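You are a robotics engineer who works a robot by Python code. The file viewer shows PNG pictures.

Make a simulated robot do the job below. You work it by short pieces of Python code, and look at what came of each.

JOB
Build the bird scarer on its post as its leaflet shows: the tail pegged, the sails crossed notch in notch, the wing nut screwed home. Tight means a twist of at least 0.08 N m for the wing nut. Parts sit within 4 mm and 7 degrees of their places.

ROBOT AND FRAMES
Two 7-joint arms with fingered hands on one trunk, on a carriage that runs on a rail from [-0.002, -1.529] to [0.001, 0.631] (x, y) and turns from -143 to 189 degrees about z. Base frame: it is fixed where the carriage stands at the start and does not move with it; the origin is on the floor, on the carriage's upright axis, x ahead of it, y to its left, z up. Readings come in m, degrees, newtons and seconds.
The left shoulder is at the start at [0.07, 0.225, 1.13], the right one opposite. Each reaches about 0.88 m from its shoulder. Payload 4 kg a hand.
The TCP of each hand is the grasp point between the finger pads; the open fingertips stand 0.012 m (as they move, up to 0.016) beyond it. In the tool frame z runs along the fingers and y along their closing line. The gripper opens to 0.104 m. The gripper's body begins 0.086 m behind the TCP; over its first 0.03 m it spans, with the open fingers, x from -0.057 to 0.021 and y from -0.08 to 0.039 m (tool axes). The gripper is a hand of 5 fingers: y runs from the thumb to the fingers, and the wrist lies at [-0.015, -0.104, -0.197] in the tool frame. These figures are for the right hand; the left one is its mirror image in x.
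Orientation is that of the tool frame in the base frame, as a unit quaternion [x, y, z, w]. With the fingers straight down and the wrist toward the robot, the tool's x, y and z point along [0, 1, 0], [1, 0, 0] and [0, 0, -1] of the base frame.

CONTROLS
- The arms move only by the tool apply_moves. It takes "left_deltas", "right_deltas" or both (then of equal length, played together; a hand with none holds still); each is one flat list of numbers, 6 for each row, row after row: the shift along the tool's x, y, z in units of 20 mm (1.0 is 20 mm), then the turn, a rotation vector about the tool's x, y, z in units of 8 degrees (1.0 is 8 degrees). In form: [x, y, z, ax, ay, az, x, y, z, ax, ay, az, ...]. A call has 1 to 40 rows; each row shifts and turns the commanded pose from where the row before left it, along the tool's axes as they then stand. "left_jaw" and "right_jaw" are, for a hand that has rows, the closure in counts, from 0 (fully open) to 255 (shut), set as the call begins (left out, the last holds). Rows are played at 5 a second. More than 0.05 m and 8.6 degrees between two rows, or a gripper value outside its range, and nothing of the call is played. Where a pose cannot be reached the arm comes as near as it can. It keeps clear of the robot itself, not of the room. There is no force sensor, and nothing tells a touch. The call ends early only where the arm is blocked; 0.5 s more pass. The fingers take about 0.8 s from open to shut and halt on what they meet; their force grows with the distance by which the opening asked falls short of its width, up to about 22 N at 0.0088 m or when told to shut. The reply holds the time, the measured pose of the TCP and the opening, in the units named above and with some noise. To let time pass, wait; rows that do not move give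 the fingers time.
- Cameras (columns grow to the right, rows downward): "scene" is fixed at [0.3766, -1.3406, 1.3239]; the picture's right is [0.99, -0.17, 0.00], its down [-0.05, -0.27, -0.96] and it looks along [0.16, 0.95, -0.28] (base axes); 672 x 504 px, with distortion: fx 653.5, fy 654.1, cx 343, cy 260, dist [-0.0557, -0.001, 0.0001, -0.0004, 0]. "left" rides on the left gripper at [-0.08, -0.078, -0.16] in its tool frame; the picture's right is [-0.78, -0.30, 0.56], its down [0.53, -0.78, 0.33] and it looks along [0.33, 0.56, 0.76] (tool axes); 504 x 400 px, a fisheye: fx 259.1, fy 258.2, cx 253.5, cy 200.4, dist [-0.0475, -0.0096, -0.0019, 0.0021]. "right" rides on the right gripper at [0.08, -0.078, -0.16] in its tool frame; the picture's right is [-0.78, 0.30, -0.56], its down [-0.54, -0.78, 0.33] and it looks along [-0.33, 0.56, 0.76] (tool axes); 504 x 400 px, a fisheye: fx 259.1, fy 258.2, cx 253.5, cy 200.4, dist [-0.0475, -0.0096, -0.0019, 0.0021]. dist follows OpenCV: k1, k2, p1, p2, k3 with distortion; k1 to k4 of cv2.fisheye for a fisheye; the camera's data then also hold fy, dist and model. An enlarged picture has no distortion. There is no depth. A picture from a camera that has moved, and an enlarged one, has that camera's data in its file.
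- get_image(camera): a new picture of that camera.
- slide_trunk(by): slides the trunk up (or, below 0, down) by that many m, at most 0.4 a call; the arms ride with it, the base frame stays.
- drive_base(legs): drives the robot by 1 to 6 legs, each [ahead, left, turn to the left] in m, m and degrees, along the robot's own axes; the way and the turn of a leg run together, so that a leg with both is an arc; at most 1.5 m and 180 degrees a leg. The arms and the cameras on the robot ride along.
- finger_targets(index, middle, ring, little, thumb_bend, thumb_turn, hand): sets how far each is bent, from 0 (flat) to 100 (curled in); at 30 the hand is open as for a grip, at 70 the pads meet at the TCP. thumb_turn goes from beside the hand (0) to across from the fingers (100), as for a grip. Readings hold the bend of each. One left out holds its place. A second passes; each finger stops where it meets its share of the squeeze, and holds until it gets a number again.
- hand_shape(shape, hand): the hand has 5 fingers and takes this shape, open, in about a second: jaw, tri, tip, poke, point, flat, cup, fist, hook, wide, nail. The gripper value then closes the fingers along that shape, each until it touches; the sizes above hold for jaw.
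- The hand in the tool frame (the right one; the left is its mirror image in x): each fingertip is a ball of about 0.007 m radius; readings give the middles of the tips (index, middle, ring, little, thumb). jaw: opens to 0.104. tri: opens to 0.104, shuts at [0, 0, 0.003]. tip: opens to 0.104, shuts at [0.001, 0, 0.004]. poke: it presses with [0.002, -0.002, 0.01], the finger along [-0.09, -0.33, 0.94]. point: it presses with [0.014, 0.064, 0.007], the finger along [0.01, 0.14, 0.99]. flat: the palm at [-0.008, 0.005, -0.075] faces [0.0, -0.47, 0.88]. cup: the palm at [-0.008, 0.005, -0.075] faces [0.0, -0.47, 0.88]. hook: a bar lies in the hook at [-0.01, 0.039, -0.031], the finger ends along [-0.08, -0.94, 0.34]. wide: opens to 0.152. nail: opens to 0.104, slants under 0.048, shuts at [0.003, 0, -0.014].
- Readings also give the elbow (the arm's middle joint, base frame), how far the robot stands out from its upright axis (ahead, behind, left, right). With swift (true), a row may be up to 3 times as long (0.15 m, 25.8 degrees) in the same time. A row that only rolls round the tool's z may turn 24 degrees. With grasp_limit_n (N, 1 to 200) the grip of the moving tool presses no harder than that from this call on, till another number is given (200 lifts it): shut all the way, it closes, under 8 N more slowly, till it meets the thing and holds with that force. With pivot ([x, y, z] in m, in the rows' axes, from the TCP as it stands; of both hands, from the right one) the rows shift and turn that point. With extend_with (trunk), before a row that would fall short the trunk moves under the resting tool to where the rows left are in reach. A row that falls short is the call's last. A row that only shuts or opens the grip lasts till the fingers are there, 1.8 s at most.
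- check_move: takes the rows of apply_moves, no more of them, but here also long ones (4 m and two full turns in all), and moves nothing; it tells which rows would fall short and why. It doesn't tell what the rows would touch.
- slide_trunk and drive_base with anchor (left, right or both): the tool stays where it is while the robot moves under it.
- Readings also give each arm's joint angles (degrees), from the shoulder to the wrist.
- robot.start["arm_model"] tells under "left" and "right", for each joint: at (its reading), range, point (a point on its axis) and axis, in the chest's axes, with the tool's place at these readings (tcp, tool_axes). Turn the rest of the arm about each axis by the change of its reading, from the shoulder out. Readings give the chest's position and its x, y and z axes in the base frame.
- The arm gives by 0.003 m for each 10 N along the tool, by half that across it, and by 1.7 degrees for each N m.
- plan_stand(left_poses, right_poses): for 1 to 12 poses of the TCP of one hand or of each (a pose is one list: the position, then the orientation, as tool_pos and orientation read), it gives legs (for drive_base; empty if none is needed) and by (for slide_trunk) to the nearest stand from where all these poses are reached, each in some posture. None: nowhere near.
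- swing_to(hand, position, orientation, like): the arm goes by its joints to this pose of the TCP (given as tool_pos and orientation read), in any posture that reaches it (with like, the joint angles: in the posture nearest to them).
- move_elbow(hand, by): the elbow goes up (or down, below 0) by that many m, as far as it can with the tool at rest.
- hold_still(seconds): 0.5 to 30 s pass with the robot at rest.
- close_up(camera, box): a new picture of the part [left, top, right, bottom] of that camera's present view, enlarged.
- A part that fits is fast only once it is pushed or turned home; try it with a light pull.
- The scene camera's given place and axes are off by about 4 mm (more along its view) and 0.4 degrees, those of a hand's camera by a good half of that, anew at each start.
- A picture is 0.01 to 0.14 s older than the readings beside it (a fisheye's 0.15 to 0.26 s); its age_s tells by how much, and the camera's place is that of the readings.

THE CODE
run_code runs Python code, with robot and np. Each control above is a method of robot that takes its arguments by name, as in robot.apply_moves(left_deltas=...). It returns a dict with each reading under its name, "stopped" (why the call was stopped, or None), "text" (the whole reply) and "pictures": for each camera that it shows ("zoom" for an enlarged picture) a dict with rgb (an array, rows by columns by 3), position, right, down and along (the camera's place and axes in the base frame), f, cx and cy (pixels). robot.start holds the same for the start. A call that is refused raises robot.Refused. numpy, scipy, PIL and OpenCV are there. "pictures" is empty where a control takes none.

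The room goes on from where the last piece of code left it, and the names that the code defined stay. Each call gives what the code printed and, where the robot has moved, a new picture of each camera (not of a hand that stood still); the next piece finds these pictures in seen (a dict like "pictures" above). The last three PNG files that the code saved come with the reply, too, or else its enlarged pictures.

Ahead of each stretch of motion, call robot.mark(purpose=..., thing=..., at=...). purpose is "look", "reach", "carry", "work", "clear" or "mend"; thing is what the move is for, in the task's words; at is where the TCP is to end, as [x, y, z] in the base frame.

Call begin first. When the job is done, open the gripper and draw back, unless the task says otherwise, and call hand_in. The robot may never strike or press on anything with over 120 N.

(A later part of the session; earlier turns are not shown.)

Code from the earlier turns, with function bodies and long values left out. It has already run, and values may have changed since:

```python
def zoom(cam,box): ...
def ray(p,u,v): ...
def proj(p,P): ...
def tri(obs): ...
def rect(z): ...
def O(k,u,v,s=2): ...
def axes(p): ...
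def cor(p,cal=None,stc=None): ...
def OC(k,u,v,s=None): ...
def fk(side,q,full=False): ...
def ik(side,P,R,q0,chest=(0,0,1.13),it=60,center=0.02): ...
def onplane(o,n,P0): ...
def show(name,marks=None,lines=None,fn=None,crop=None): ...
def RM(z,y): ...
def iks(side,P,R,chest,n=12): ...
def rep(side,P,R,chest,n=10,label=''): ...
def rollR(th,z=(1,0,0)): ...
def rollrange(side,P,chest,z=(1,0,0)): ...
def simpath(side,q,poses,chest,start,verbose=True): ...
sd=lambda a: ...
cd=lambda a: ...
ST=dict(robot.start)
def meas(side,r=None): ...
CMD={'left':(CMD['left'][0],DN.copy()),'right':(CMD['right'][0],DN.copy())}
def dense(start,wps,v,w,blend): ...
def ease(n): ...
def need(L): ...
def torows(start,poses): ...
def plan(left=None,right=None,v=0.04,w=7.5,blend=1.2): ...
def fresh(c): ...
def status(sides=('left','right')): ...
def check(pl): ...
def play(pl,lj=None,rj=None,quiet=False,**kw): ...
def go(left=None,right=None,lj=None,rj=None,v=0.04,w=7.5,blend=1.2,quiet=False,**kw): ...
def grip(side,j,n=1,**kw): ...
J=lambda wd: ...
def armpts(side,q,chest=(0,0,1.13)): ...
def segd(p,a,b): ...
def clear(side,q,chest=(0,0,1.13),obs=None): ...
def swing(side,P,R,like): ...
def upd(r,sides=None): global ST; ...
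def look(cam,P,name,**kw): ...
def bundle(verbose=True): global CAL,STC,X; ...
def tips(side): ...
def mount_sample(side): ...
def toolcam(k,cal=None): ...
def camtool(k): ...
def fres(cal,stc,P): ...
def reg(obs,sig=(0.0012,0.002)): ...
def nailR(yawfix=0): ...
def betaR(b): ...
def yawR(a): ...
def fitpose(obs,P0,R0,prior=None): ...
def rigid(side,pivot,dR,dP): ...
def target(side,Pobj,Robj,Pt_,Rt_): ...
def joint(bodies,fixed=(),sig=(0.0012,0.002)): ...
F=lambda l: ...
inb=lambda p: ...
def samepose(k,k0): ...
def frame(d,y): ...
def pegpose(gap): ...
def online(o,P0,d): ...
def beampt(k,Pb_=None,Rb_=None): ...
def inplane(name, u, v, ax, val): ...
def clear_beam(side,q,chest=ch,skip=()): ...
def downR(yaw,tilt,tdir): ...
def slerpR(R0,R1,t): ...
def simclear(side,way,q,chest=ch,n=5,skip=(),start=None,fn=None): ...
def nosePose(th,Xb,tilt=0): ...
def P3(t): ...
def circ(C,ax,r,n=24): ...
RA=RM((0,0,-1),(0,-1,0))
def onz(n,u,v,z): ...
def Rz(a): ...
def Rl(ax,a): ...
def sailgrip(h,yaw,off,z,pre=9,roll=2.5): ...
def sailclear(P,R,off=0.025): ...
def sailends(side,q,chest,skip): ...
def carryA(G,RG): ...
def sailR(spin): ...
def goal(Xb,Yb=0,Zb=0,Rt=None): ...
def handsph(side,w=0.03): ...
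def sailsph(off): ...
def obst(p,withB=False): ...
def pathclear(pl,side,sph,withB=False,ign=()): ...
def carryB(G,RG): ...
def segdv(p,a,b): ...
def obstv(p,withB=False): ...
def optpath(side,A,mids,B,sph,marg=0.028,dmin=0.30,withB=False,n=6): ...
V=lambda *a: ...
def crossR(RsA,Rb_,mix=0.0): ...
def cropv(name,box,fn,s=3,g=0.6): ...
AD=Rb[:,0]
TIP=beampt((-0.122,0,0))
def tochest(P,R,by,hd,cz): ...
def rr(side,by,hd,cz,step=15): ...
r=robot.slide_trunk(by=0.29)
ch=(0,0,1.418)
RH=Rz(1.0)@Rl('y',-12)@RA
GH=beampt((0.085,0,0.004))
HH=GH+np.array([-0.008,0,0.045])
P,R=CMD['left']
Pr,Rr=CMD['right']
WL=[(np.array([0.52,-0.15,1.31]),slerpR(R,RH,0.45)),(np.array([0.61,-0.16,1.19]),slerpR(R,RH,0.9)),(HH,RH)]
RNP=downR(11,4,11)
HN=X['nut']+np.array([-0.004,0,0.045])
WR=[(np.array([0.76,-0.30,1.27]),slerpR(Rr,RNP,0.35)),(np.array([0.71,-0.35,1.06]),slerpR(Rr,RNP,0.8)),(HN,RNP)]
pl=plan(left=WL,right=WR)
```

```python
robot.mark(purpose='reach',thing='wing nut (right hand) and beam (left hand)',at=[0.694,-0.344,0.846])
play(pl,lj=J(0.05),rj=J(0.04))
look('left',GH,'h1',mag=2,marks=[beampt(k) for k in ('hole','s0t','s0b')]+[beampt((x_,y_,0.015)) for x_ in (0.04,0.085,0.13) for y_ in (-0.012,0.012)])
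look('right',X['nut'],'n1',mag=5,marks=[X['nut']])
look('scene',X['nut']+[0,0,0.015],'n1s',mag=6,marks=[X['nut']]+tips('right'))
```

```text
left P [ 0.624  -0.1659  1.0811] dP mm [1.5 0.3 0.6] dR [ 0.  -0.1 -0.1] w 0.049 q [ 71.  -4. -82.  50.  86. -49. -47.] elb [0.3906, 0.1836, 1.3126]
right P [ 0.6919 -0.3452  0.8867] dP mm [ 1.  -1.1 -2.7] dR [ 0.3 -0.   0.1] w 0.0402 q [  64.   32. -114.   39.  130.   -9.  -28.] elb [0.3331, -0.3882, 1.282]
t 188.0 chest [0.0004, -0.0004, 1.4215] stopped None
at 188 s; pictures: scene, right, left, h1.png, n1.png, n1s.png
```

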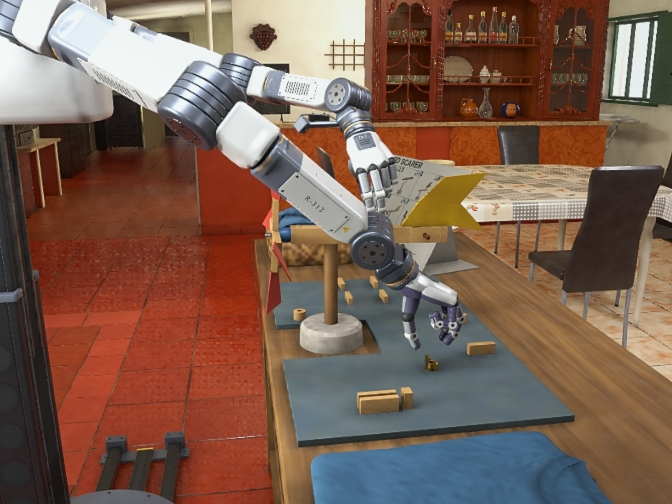

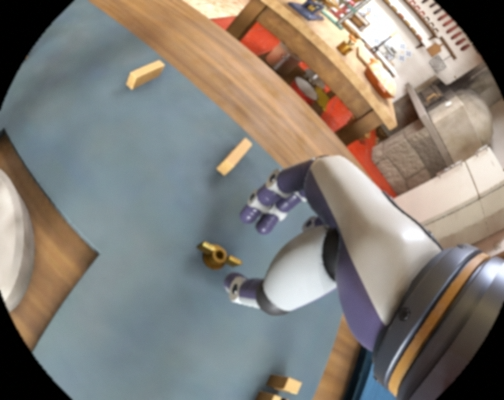

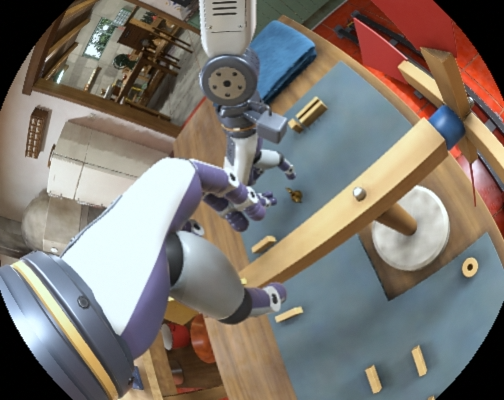

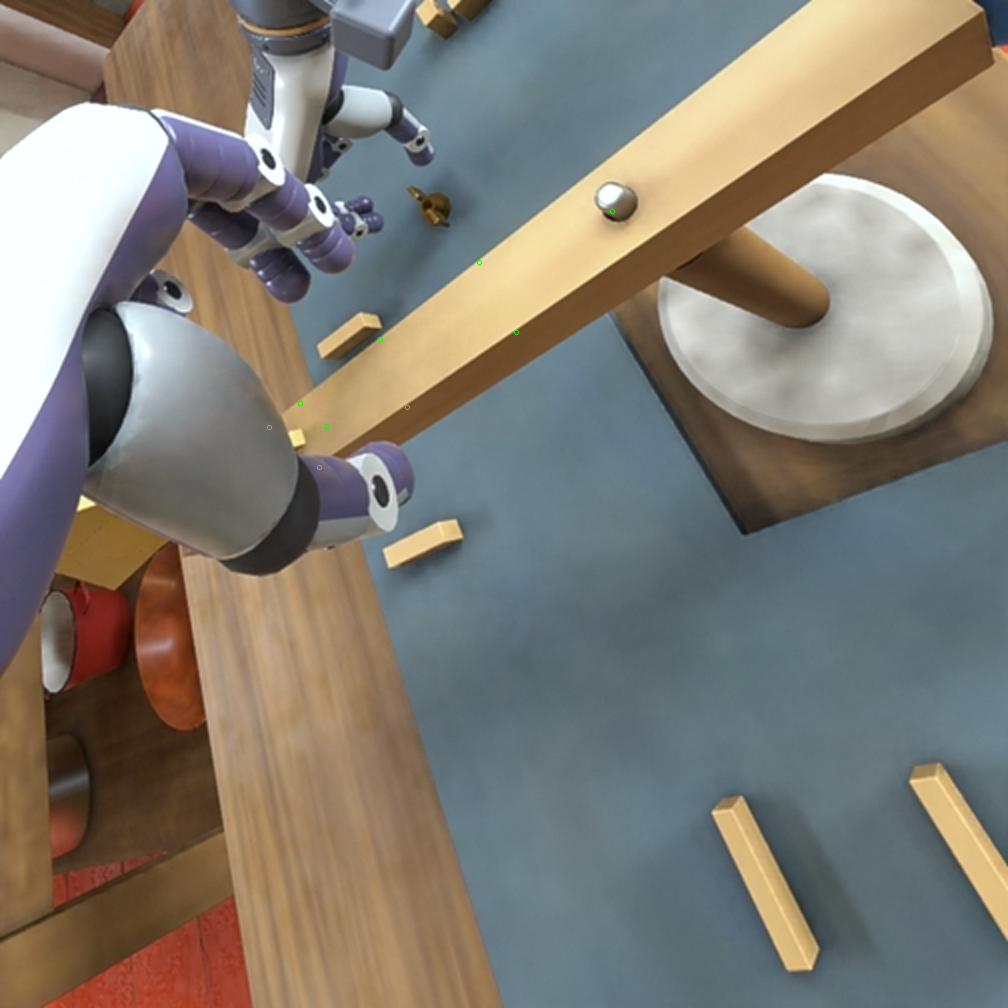

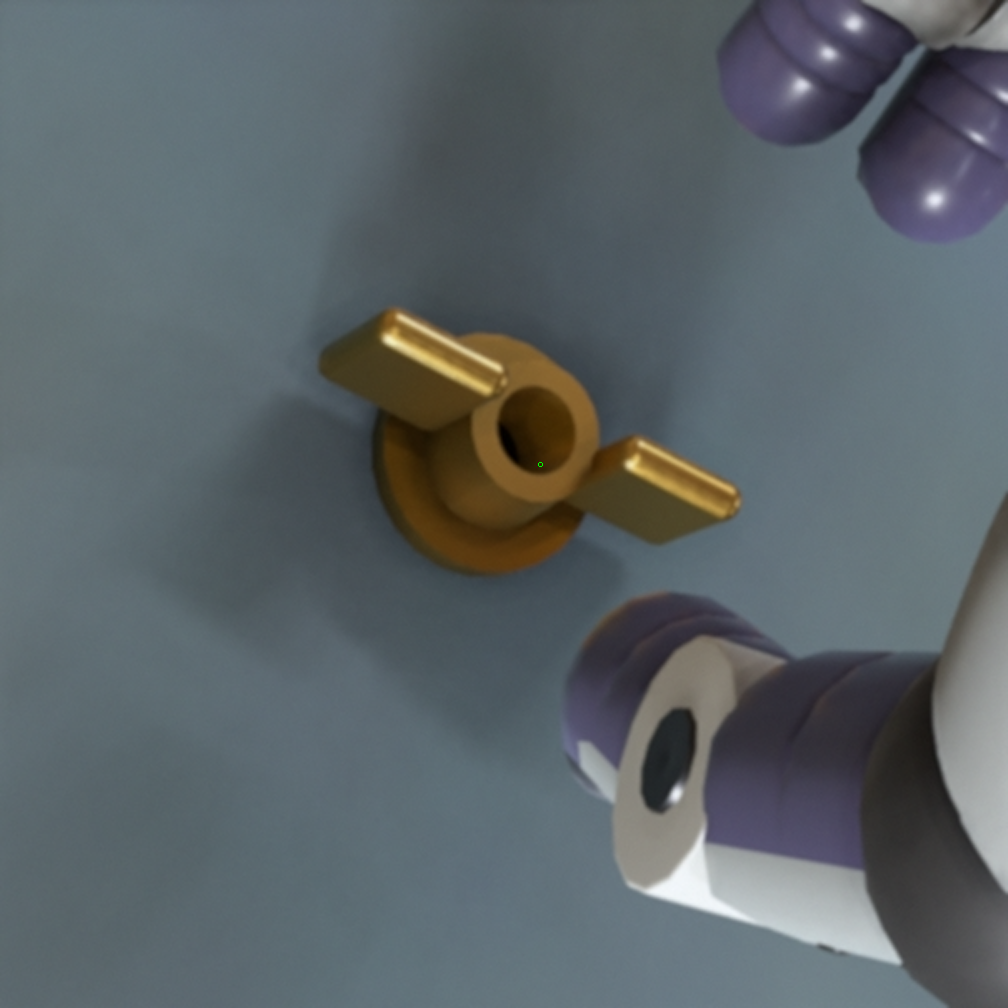

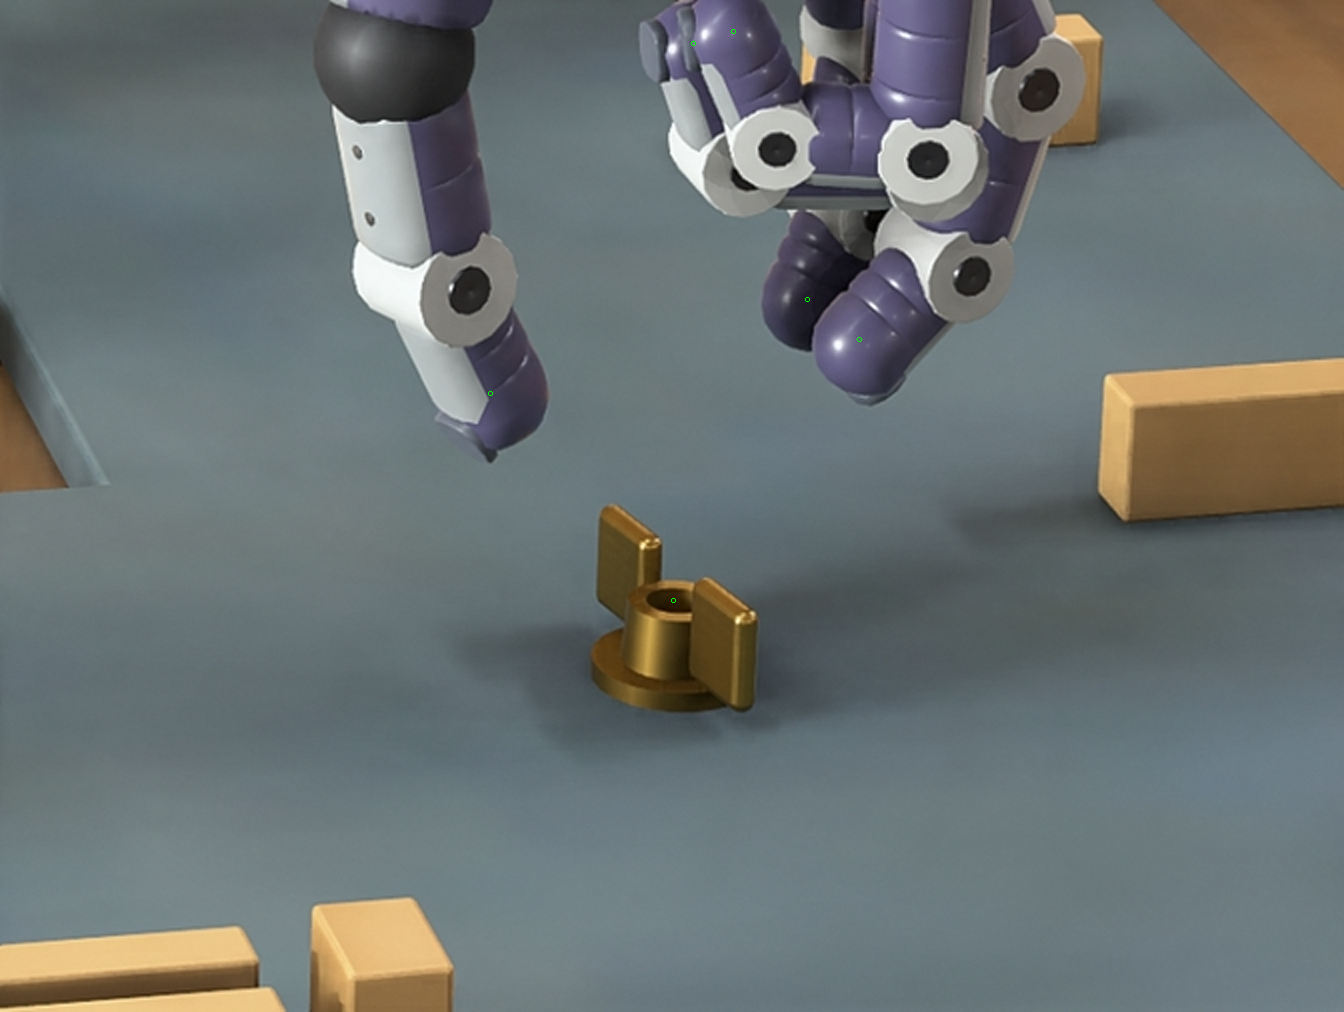

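```python
NP={}
for nm,a,b in [('hub',(536,430),(672,514)),('w1o',(393,320),(591,391)),('w1i',(497,379),(645,433)),('w2i',(637,445),(717,489)),('w2o',(733,500),(771,534)),('w2b',(660,538),(768,655))]:
    t=tri([OC('n1',*a),OC('n0s',*b)]); NP[nm]=t[0]; print(nm,np.round(t[0],4),np.round(t[1]*1000,1))
d=NP['w1o']-NP['w2o']; print(np.linalg.norm(d),np.degrees(np.arctan2(d[1],d[0])),np.linalg.norm(NP['w1i']-NP['w2i']))
print(meas('right')[0],CMD['right'][0],meas('left')[0],CMD['left'][0])
for uv in [(600,160),(340,362),(700,215),(350,441),(975,15)]:
    print(uv,np.round(inplane('h1',*uv,2,0.015)*1000,1))
cropv('n0s',(520,360,840,690),'/tmp/c1.png',s=3,g=0.6)
```

```text
hub [ 0.6963 -0.3419  0.8439] [1.2 1.2]
w1o [ 0.6924 -0.3228  0.8501] [1. 1.]
w1i [ 0.695  -0.3342  0.8499] [0.8 0.8]
w2i [ 0.6988 -0.3494  0.8501] [1.1 1.1]
w2o [ 0.7012 -0.361   0.8499] [1. 1.]
w2b [ 0.7009 -0.3617  0.8358] [0.6 0.6]
0.039201020394882595 102.97270636104842 0.01566907782864071
[ 0.6919 -0.3452  0.8867] [ 0.6909 -0.3441  0.8894] [ 0.624  -0.1659  1.0811] [ 0.6225 -0.1662  1.0805]
(600, 160) [ -4.9 -13.8  15. ]
(340, 362) [105.1 -15.   15. ]
(700, 215) [-15.6  13.8  15. ]
(350, 441) [112.5  10.5  15. ]
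(975, 15) [-75.6  11.6  15. ]
at 188 s; pictures: c1.png
```

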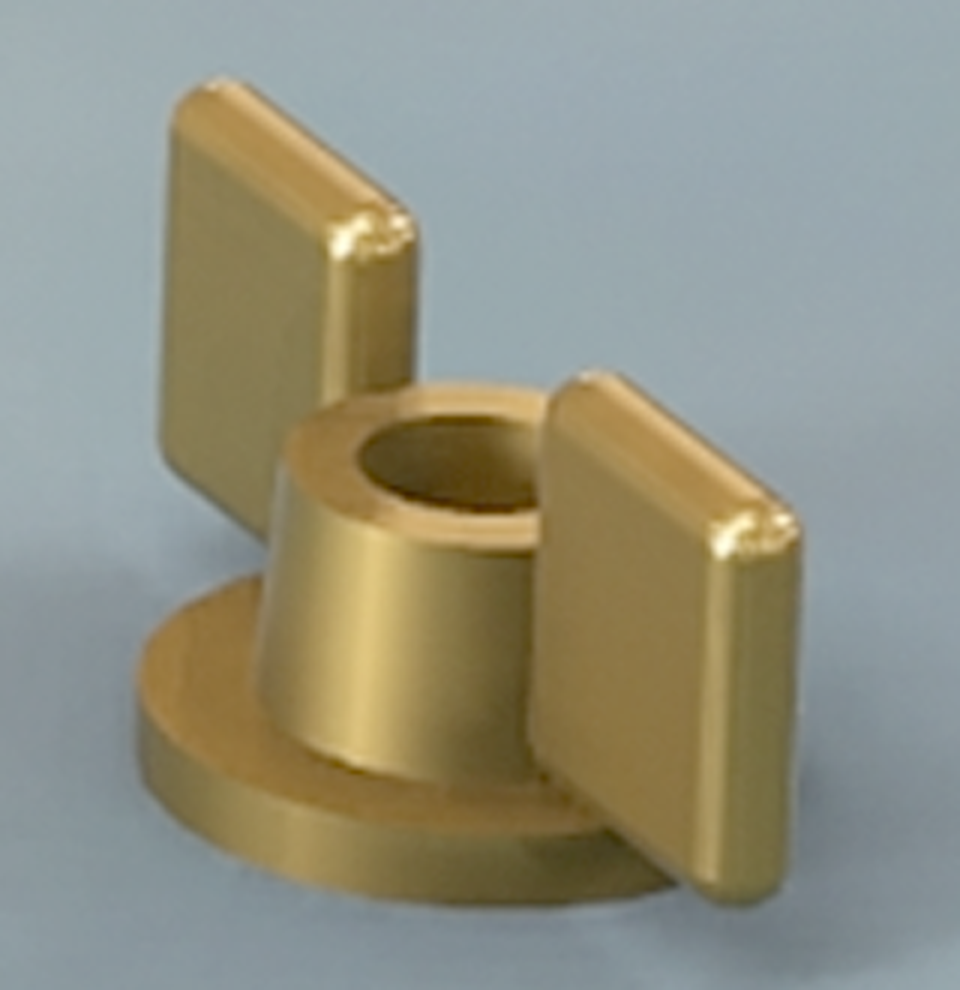

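```python
nh=onz('n1',536,430,0.8446); print(nh)
Pm,Rm=meas('right'); Pr,Rr=CMD['right']
off=(Pr-Pm)*np.array([0.6,0.6,0.6])
RNP=downR(13,2.5,13)
GN=np.array([nh[0],nh[1],0.8414])-RNP@V(0,0.0015,0.0037)+off
GH=beampt((0.085,-0.002,0.004))
print(GN,off)
P,R=CMD['left']
go(left=[(GH+np.array([0,0,0.02]),RH),(GH,RH)],right=[(GN+np.array([0,0,0.02]),RNP),(GN,RNP)],rj=J(0.028),lj=J(0.046),v=0.012,blend=0.6)
print(tips('right'),ST['right_fingertips'])
look('left',GH,'h2',mag=3)
look('right',X['nut'],'n2',mag=5)
look('scene',X['nut']+[0,0,0.005],'n2s',mag=8,marks=[X['nut']]+tips('right'))
```

```text
[ 0.6973 -0.3419  0.8446]
[ 0.695  -0.3416  0.8467] [-0.0006  0.0007  0.0016]
left P [ 0.632  -0.1672  1.0369] dP mm [1.5 1.  1.4] dR [ 0.  -0.2 -0.1] w 0.045 q [ 67.  -8. -80.  40.  88. -47. -56.] elb [0.38, 0.1578, 1.2937]
right P [ 0.6948 -0.3436  0.8478] dP mm [-0.2 -2.   1.1] dR [ 0.1 -0.3  0.2] w 0.0278 q [ 54.  16. -88.   5. 141. -24. -63.] elb [0.3384, -0.3012, 1.224]
t 189.6 chest [-0.0002, -0.0, 1.4203] stopped None
[array([ 0.7136, -0.3307,  0.8448]), array([ 0.7174, -0.3472,  0.8448]), array([ 0.6906, -0.3704,  0.9023]), array([ 0.6926, -0.3807,  0.9091]), array([ 0.6736, -0.348 ,  0.8436])] [[0.0083, 0.0211, 0.004], [-0.0087, 0.021, 0.004], [-0.0251, -0.0076, -0.0549], [-0.0356, -0.0077, -0.0617], [0.0006, -0.0218, 0.0031]]
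at 190 s; pictures: scene, right, left, h2.png, n2.png, n2s.png
```

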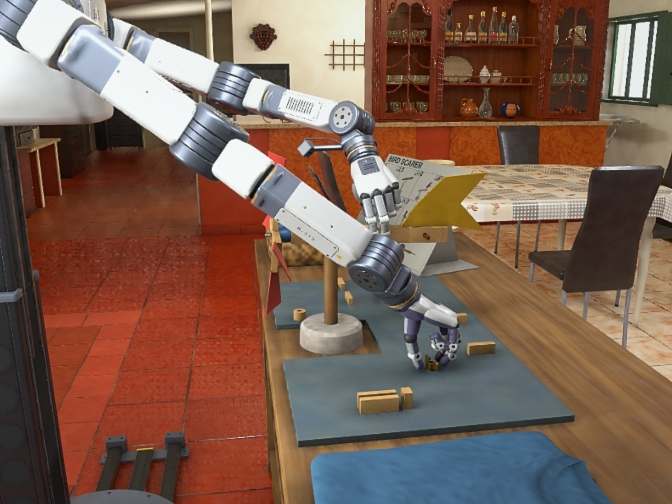

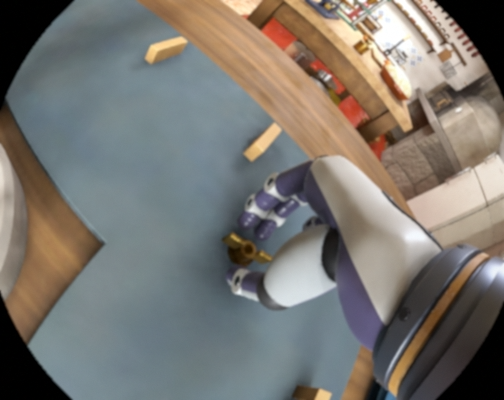

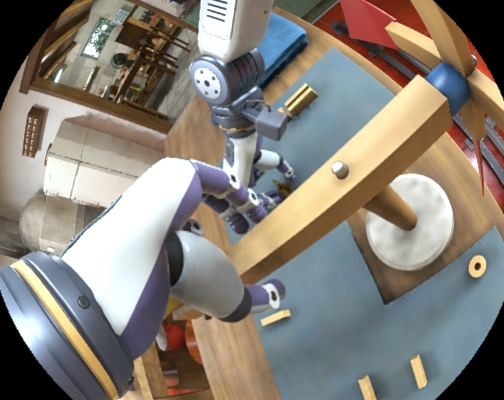

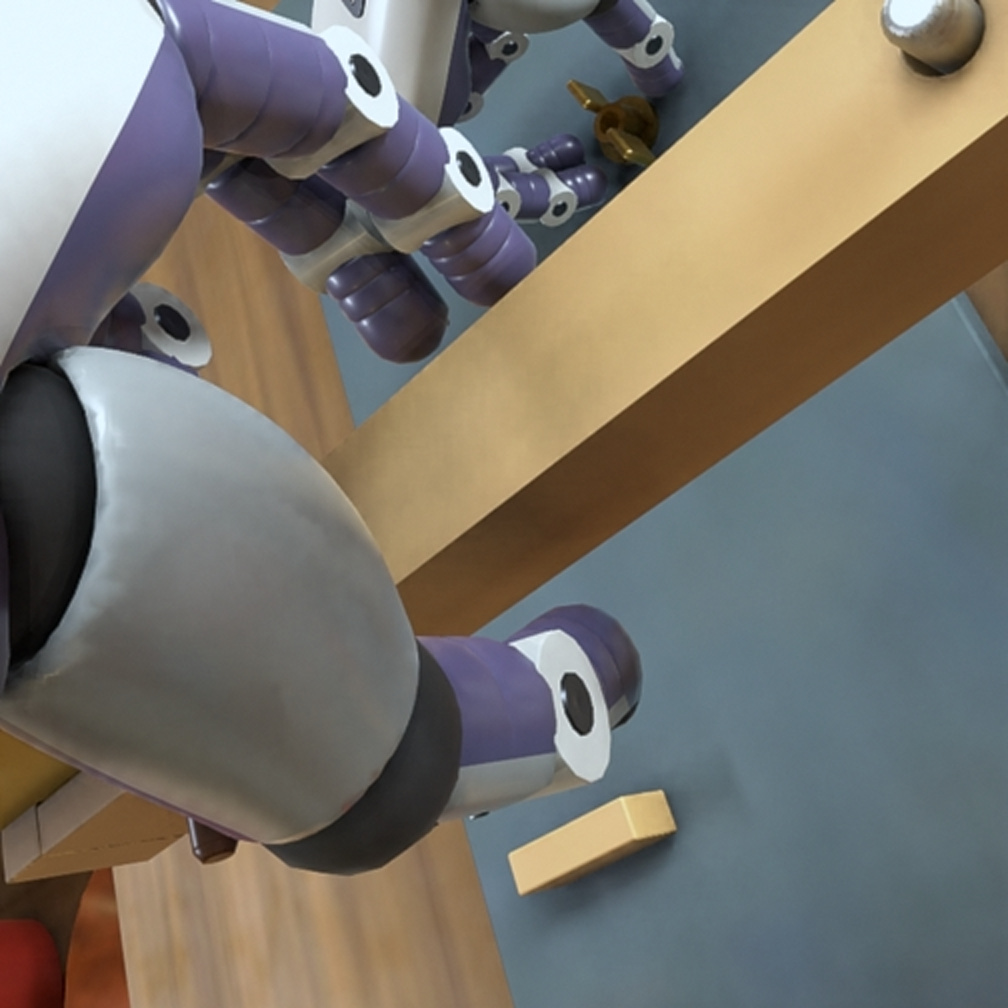

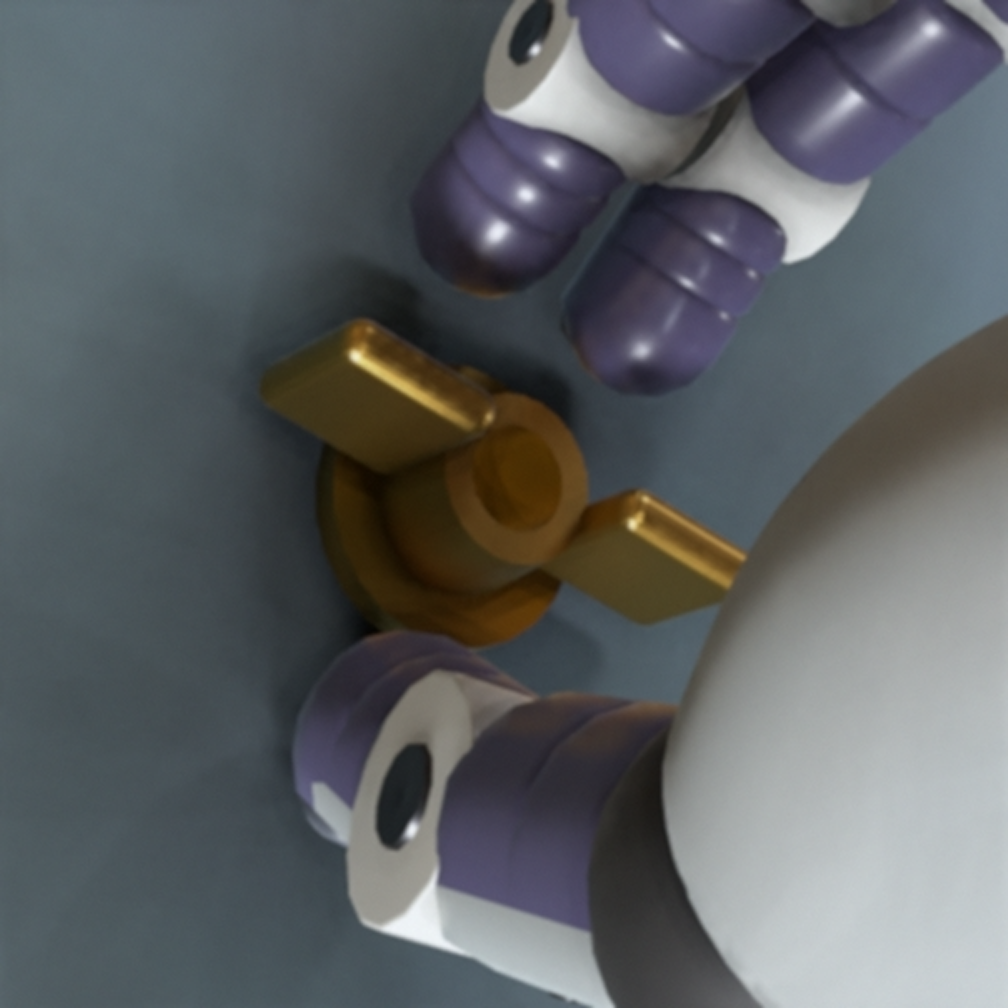

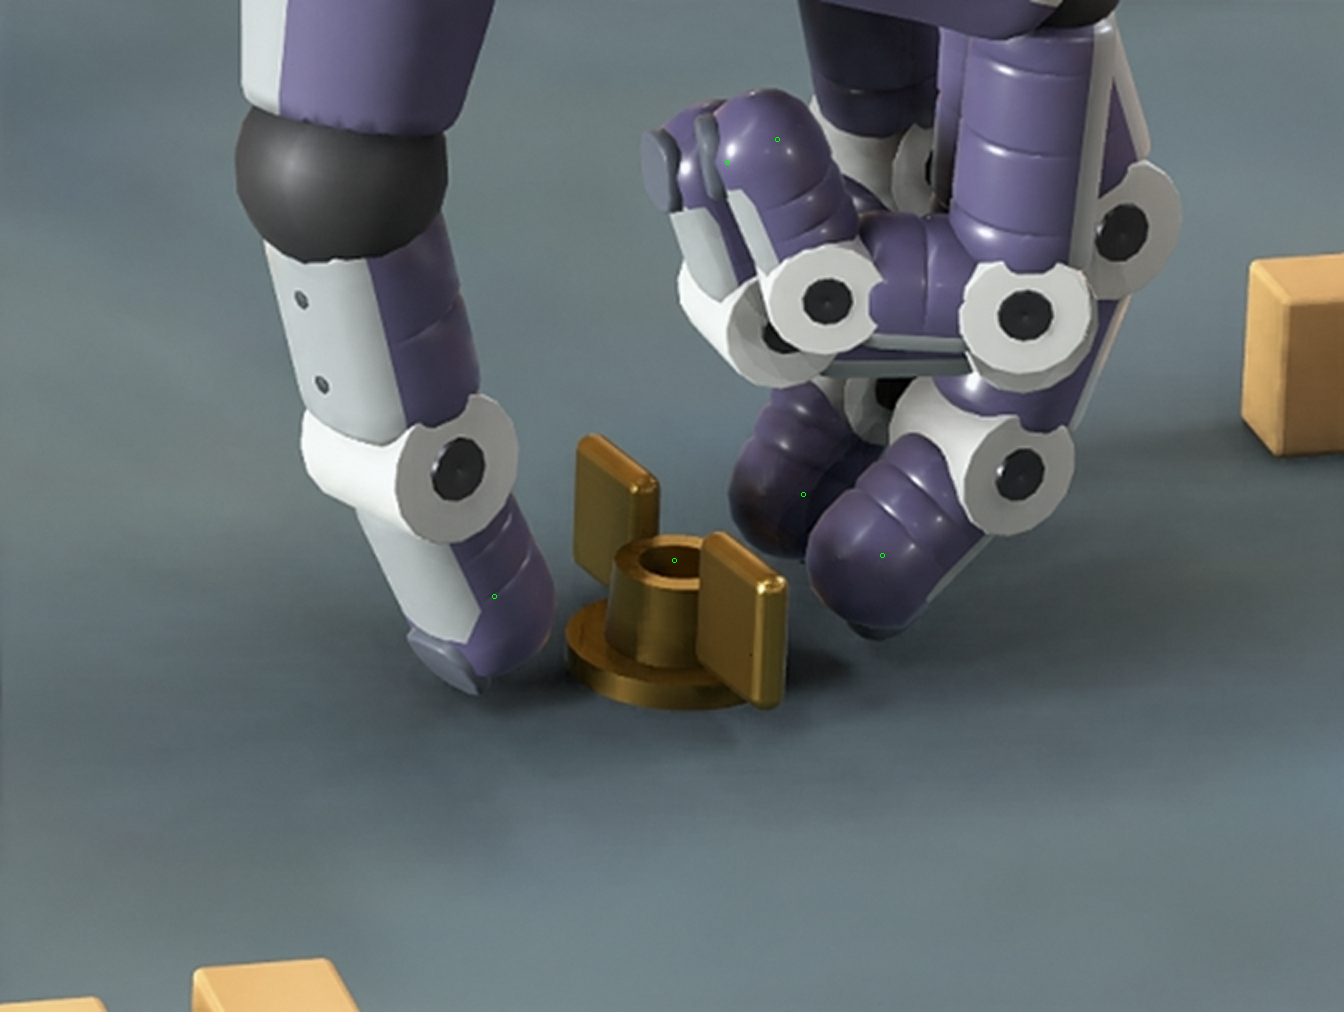

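```python
print(CMD['right'][0],CMD['left'][0])
print(meas('right'),meas('left'))
print(tips('right'))
print(ST.keys())
print(NP)
print(X['nut'])
```

```text
<lambda> (wd)
[ 0.695  -0.3416  0.8467] [ 0.6305 -0.1682  1.0355]
(array([ 0.6948, -0.3436,  0.8478]), array([[-0.2289,  0.9723,  0.0471],
       [ 0.9734,  0.2287,  0.0112],
       [ 0.0001,  0.0484, -0.9988]])) (array([ 0.632 , -0.1672,  1.0369]), array([[ 0.9774,  0.0161,  0.2109],
       [ 0.0157, -0.9999,  0.0037],
       [ 0.2109, -0.0003, -0.9775]]))
[array([ 0.7136, -0.3307,  0.8448]), array([ 0.7174, -0.3472,  0.8448]), array([ 0.6906, -0.3704,  0.9023]), array([ 0.6926, -0.3807,  0.9091]), array([ 0.6736, -0.348 ,  0.8436])]
dict_keys(['stopped', 'text', 't', 'left_tool_pos', 'left_orientation', 'left_gripper_width', 'left_shape', 'left_bend', 'left_fingertips', 'left_joint angles', 'left_elbow', 'right_tool_pos', 'right_orientation', 'right_gripper_width', 'right_shape', 'right_bend', 'right_fingertips', 'right_joint angles', 'right_elbow', "left joints allow a turn about the tool's z of", "right joints allow a turn about the tool's z of", 'trunk travel left (down, up)', 'robot x, y, heading', 'stands out', 'chest position', 'chest axes', 'pictures'])
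{'hub': array([ 0.6963, -0.3419,  0.8439]), 'w1o': array([ 0.6924, -0.3228,  0.8501]), 'w1i': array([ 0.695 , -0.3342,  0.8499]), 'w2i': array([ 0.6988, -0.3494,  0.8501]), 'w2o': array([ 0.7012, -0.361 ,  0.8499]), 'w2b': array([ 0.7009, -0.3617,  0.8358])}
[ 0.6949 -0.3441  0.8444]
at 190 s; pictures: none, as the robot has not moved
```

```python
RNP2=downR(13,3.7,13)
Pn=np.array([0.695,-0.3416,0.8440])
robot.mark(purpose="reach",thing="wing nut",at=Pn.tolist())
pl={'left':[CMD['left']]*2,'right':[((CMD['right'][0]+Pn)/2,slerpR(CMD['right'][1],RNP2,0.5)),(Pn,RNP2)]}
check(pl)
play(pl,lj=255,rj=J(0.028),grasp_limit_n=16)
print(tips('right'),ST['right_joint angles'],ST['left_gripper_width'],ST['chest position'])
look('right',NP['hub'],'n3',mag=4)
look('scene',NP['hub'],'n3s',mag=6)
```

```text
every row is in reach
left fingertips at the last pose, as now bent (base frame): [[0.624, -0.198, 1.031], [0.642, -0.198, 1.035], [0.644, -0.161, 1.096], [0.654, -0.16, 1.105], [0.631, -0.137, 1.034]]
right fingertips at the last pose, as now bent (base frame): [[0.712, -0.329, 0.841], [0.716, -0.346, 0.841], [0.689, -0.369, 0.898], [0.69, -0.38, 0.905], [0.672, -0.347, 0.84]]
left P [ 0.6322 -0.1668  1.0369] dP mm [1.7 1.4 1.4] dR [ 0.  -0.2 -0.1] w 0.0253 q [ 67.  -8. -80.  40.  87. -47. -56.] elb [0.38, 0.1578, 1.2937]
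right P [ 0.6946 -0.3416  0.8453] dP mm [-0.4  0.   1.3] dR [ 0.  -0.1 -0.2] w 0.0277 q [ 53.  19. -84.  12. 134. -21. -59.] elb [0.3334, -0.3185, 1.2204]
t 190.5 chest [-0.0002, 0.0003, 1.4204] stopped None
[array([ 0.7135, -0.3288,  0.8427]), array([ 0.7172, -0.3454,  0.8427]), array([ 0.6892, -0.3686,  0.8996]), array([ 0.691 , -0.3789,  0.9064]), array([ 0.6735, -0.3458,  0.8407])] [52.6, 19.4, -84.0, 11.6, 133.9, -21.3, -59.3] 0.0253 [-0.0002, 0.0003, 1.4204]
at 191 s; pictures: scene, left, n3.png, n3s.png
```

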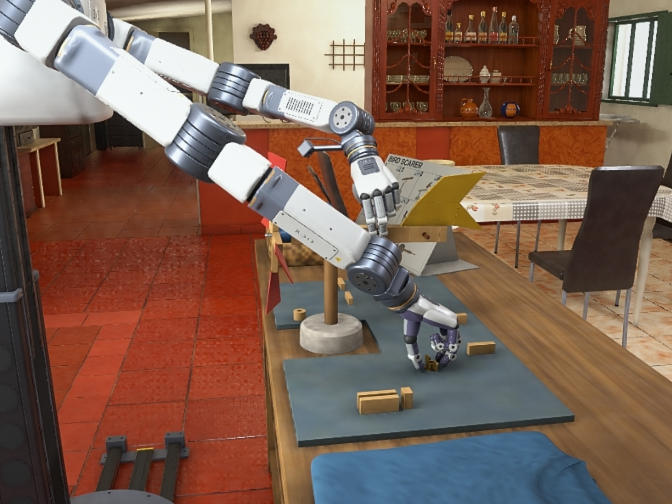

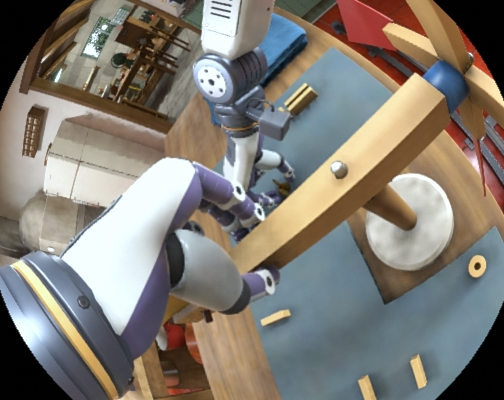

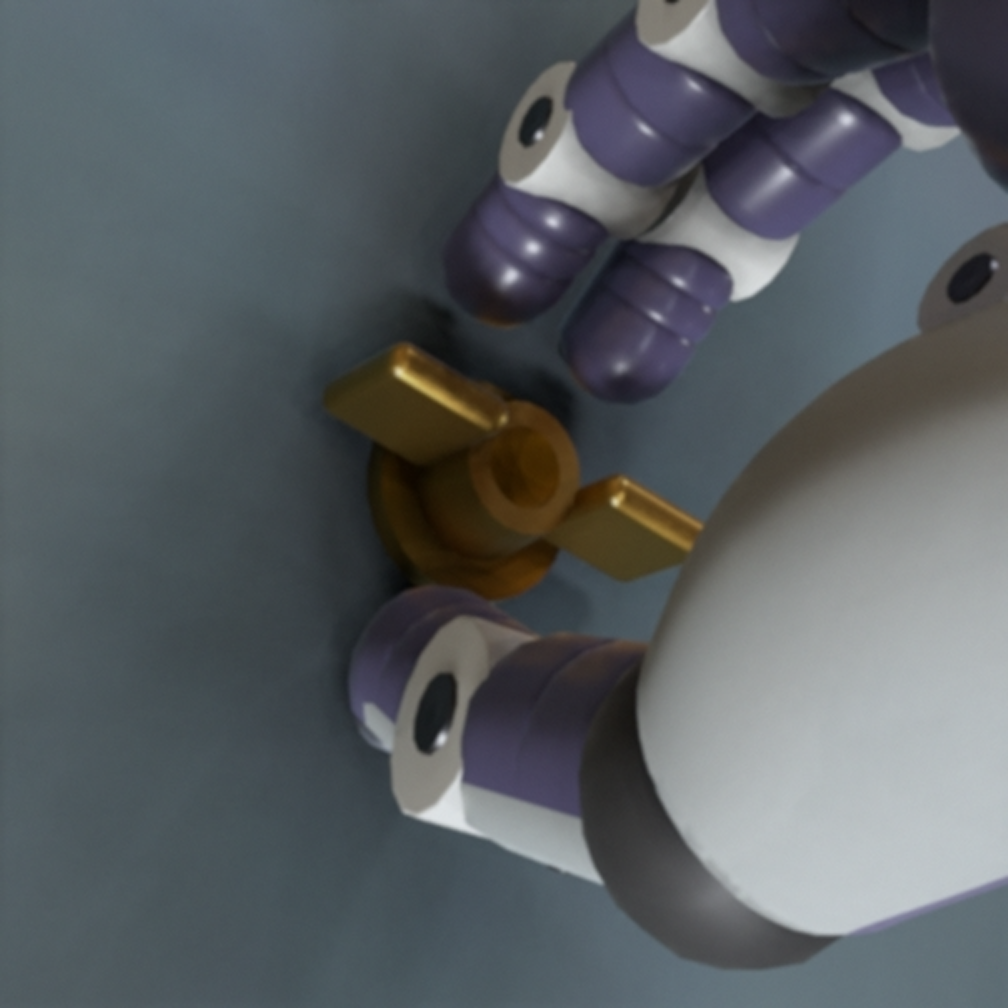

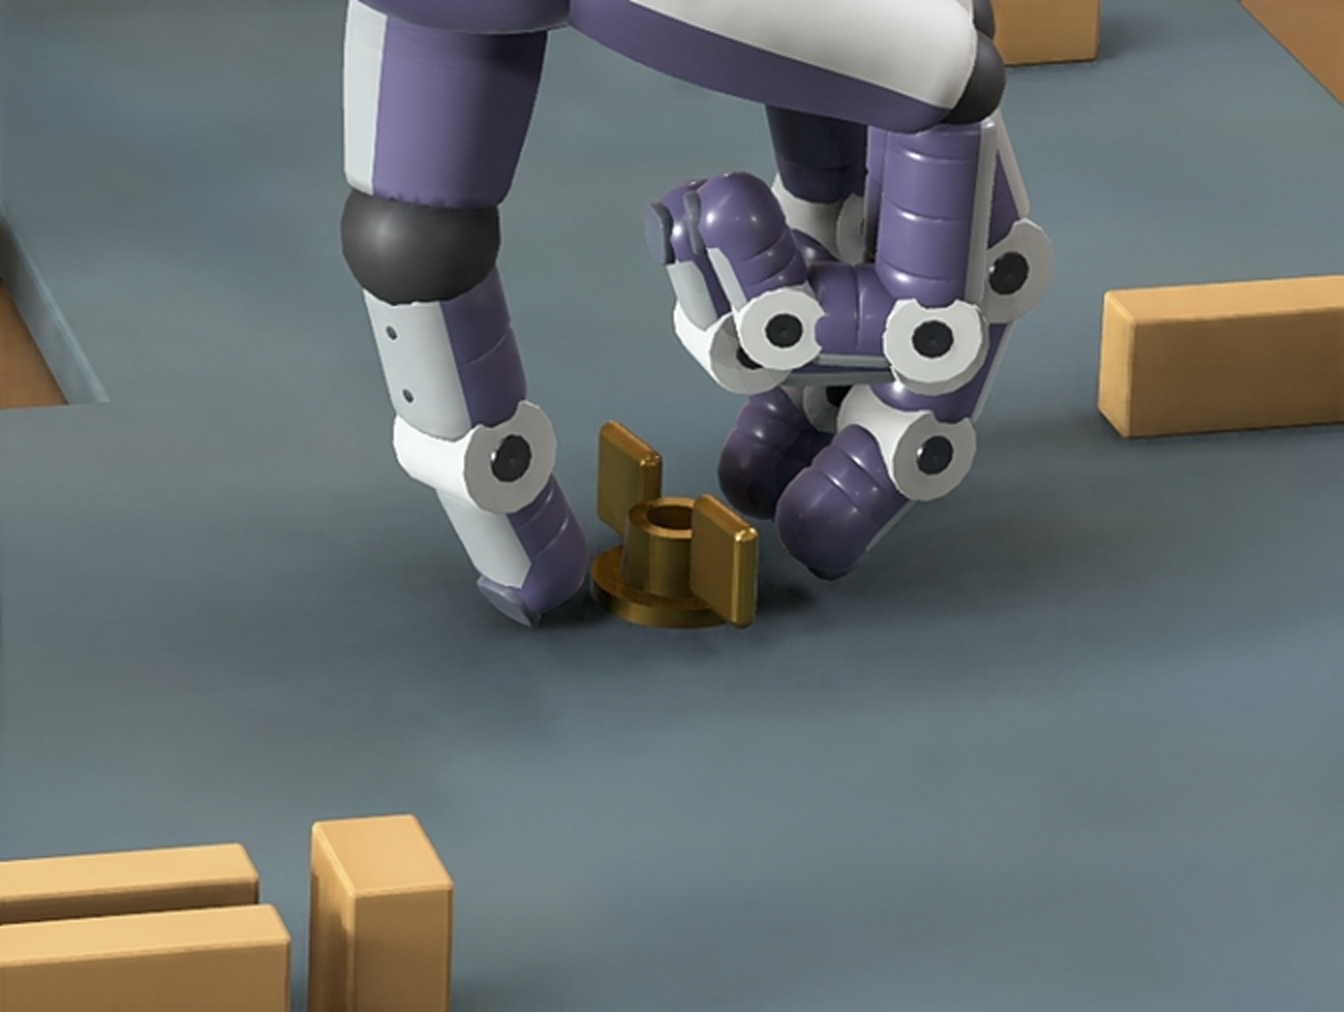

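```python
for nm,a,b in [('hubtop',(525,468),(672,516)),('index',(503,263),(767,468)),('middle',(625,340),(826,523)),('thumb',(425,662),(540,565))]:
    print(nm,tri([OC('n3',*a),OC('n3s',*b)]))
```

```text
hubtop (array([ 0.6957, -0.3425,  0.8441]), array([0.0006, 0.0006]))
index (array([ 0.7139, -0.3286,  0.8438]), array([0.0001, 0.0001]))
middle (array([ 0.718 , -0.3456,  0.8428]), array([0.0006, 0.0006]))
thumb (array([ 0.675 , -0.3457,  0.8392]), array([0.0003, 0.0003]))
at 191 s; pictures: none, as the robot has not moved
```

```python
grip('right',255,grasp_limit_n=6)
print(tips('right'))
look('right',NP['hub'],'n4',mag=4)
look('scene',NP['hub'],'n4s',mag=6)
```

```text
right P [ 0.6947 -0.342   0.8446] dP mm [-0.3 -0.4  0.6] dR [-0.1 -0.1 -0.2] w 0.0079 q [ 53.  19. -84.  11. 134. -22. -60.] elb [0.3306, -0.3162, 1.2217]
t 192.8 chest [-0.0002, 0.0005, 1.4204] stopped None
[array([ 0.7009, -0.3314,  0.841 ]), array([ 0.7085, -0.3482,  0.8414]), array([ 0.6894, -0.3689,  0.8989]), array([ 0.6912, -0.3792,  0.9057]), array([ 0.68  , -0.3453,  0.8404])]
at 193 s; pictures: scene, right, n4.png, n4s.png
```

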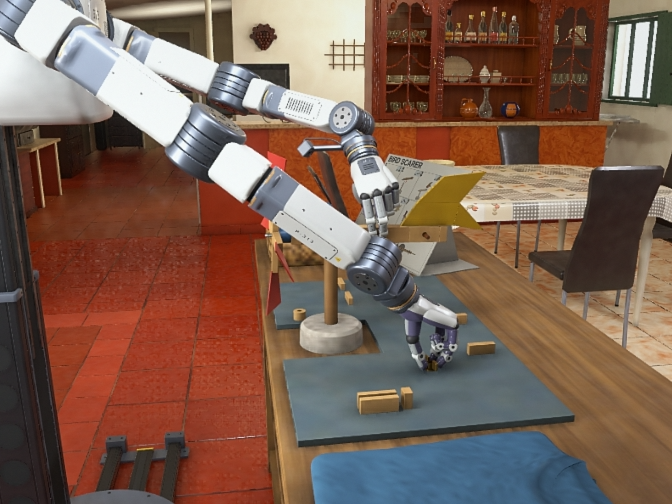

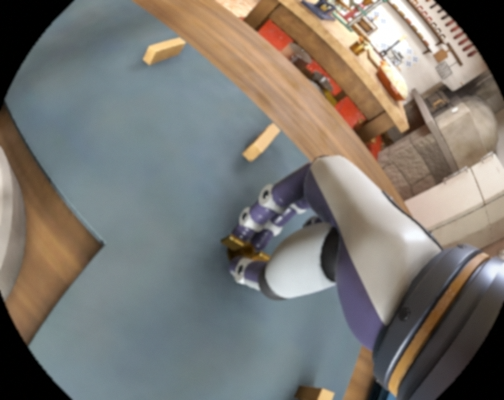

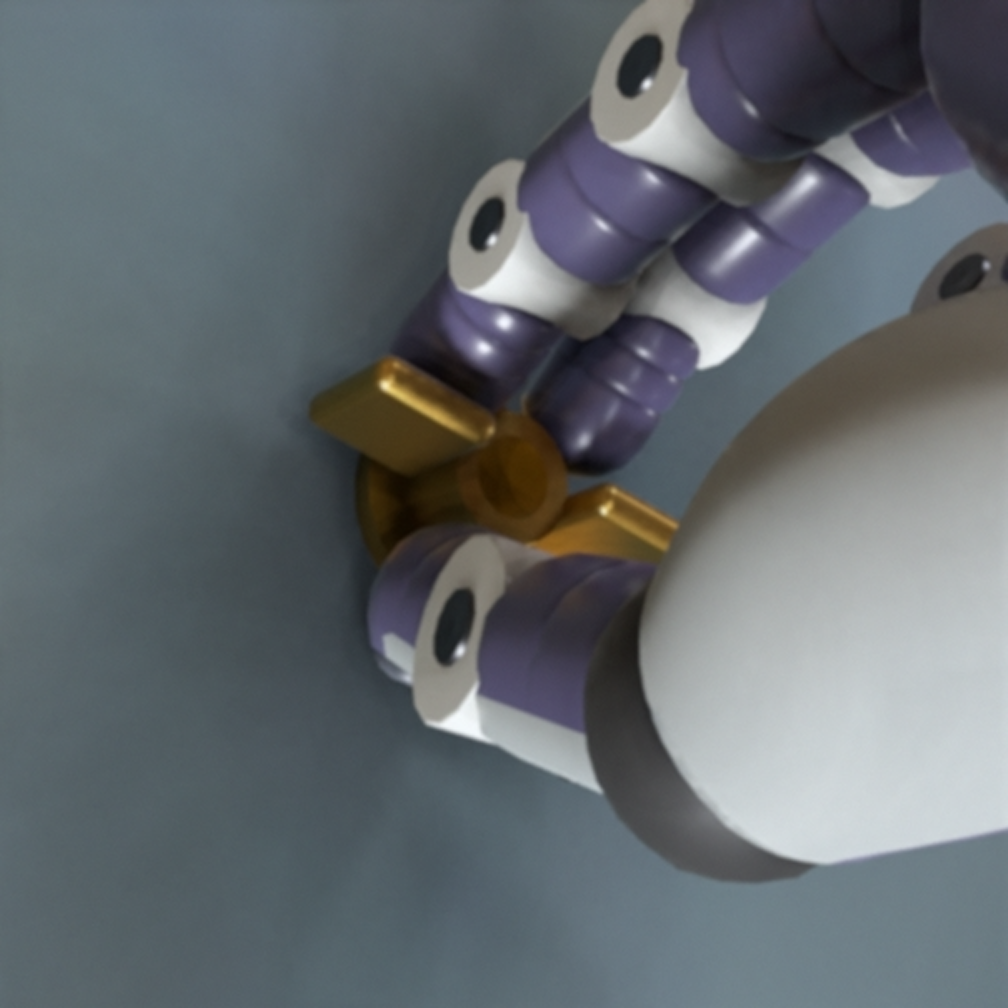

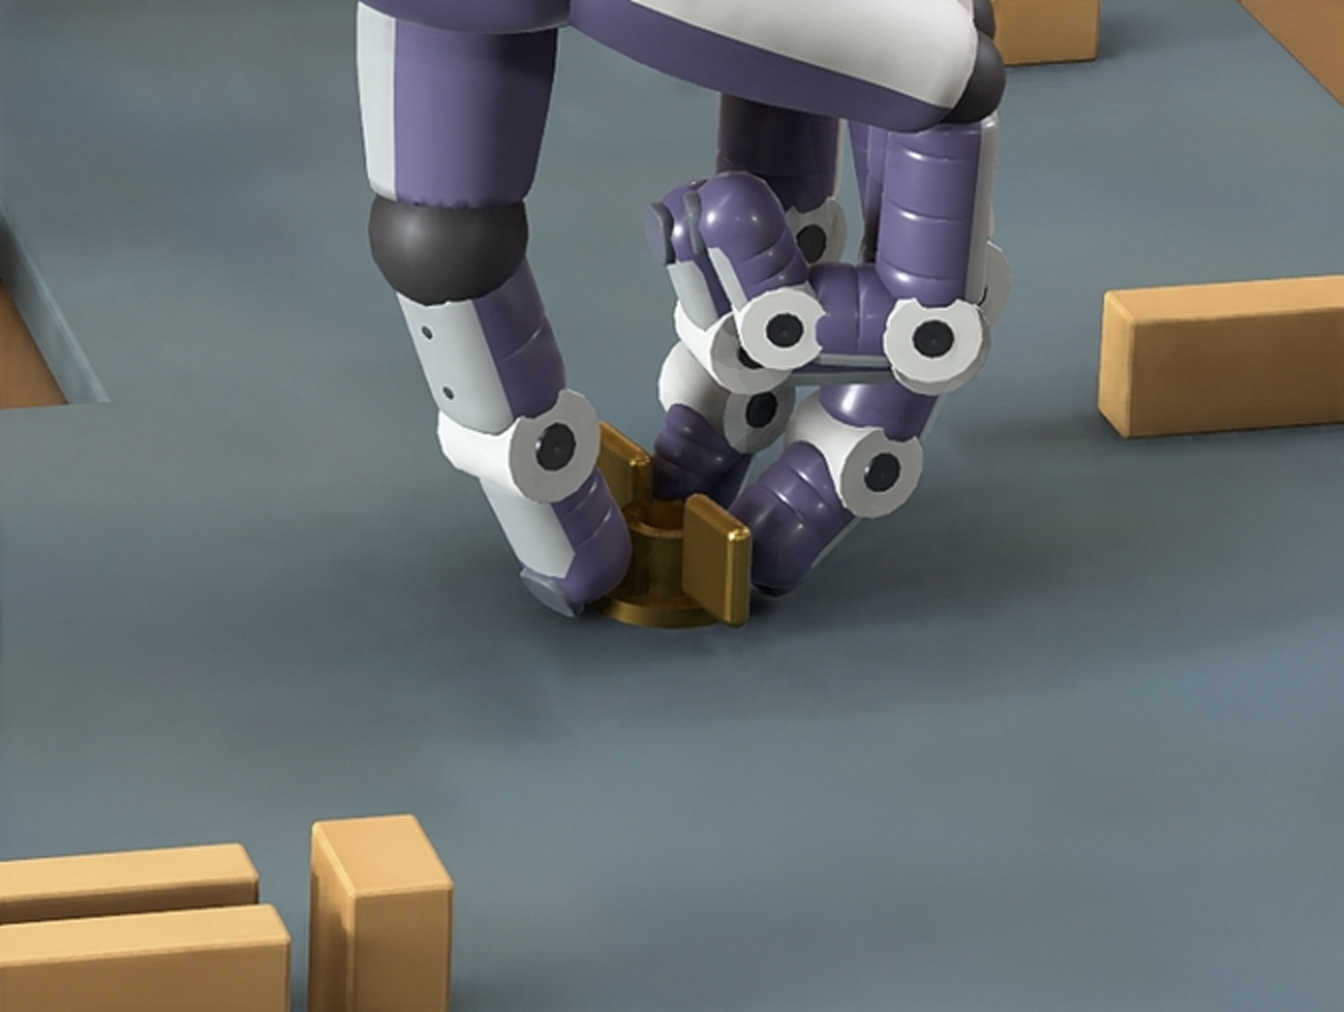

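```python
def carryway(th0):
    P0,R0=CMD['right']
    Rm=rollR(-40,(0.75,0,-0.66))
    w=[(P0+[0,0,0.03],R0),(np.array([0.58,-0.42,0.93]),Rm),(np.array([0.39,-0.40,1.0]),rollR(-95,AD)),(TIP-0.075*AD+[0,-0.09,-0.01],rollR((-95+th0)/2,AD)),(TIP-0.04*AD,rollR(th0,AD))]
    return w
for th0 in (-180,-230):
    w=carryway(th0)
    P=TIP-0.014*AD
    w2=w+[(P,rollR(t,AD)) for t in np.arange(th0,181,30)]
    r=robot.check_move(right_deltas=torows(CMD['right'],w2)); print(th0,len(w2),r['text'])
```

```text
-180 18 right hand would fall short: row 3, 4, 5, 6, 7, 8, 9, 10, 11, 12, 13, 14, 15, 16, 17, 18 (row 3: joint 7 at its end (1 is at the shoulder); short by 0.051 m and 17.0 degrees; another posture of the arm reaches the last pose; with extend_with the robot looks for a place from which the rows are in reach)
right fingertips at the last pose, as now bent (base frame): [[0.413, -0.18, 1.034], [0.411, -0.162, 1.029], [0.353, -0.147, 1.05], [0.345, -0.136, 1.051], [0.411, -0.171, 1.056]]
-230 19 right hand would fall short: row 3, 4, 5, 6, 7, 8, 9, 10 (row 3: joint 7 at its end (1 is at the shoulder); short by 0.051 m and 17.0 degrees; another posture of the arm reaches the last pose; with extend_with the robot looks for a place from which the rows are in reach)
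right fingertips at the last pose, as now bent (base frame): [[0.413, -0.182, 1.037], [0.411, -0.167, 1.026], [0.352, -0.146, 1.041], [0.345, -0.136, 1.039], [0.411, -0.166, 1.055]]
at 193 s; pictures: scene
```

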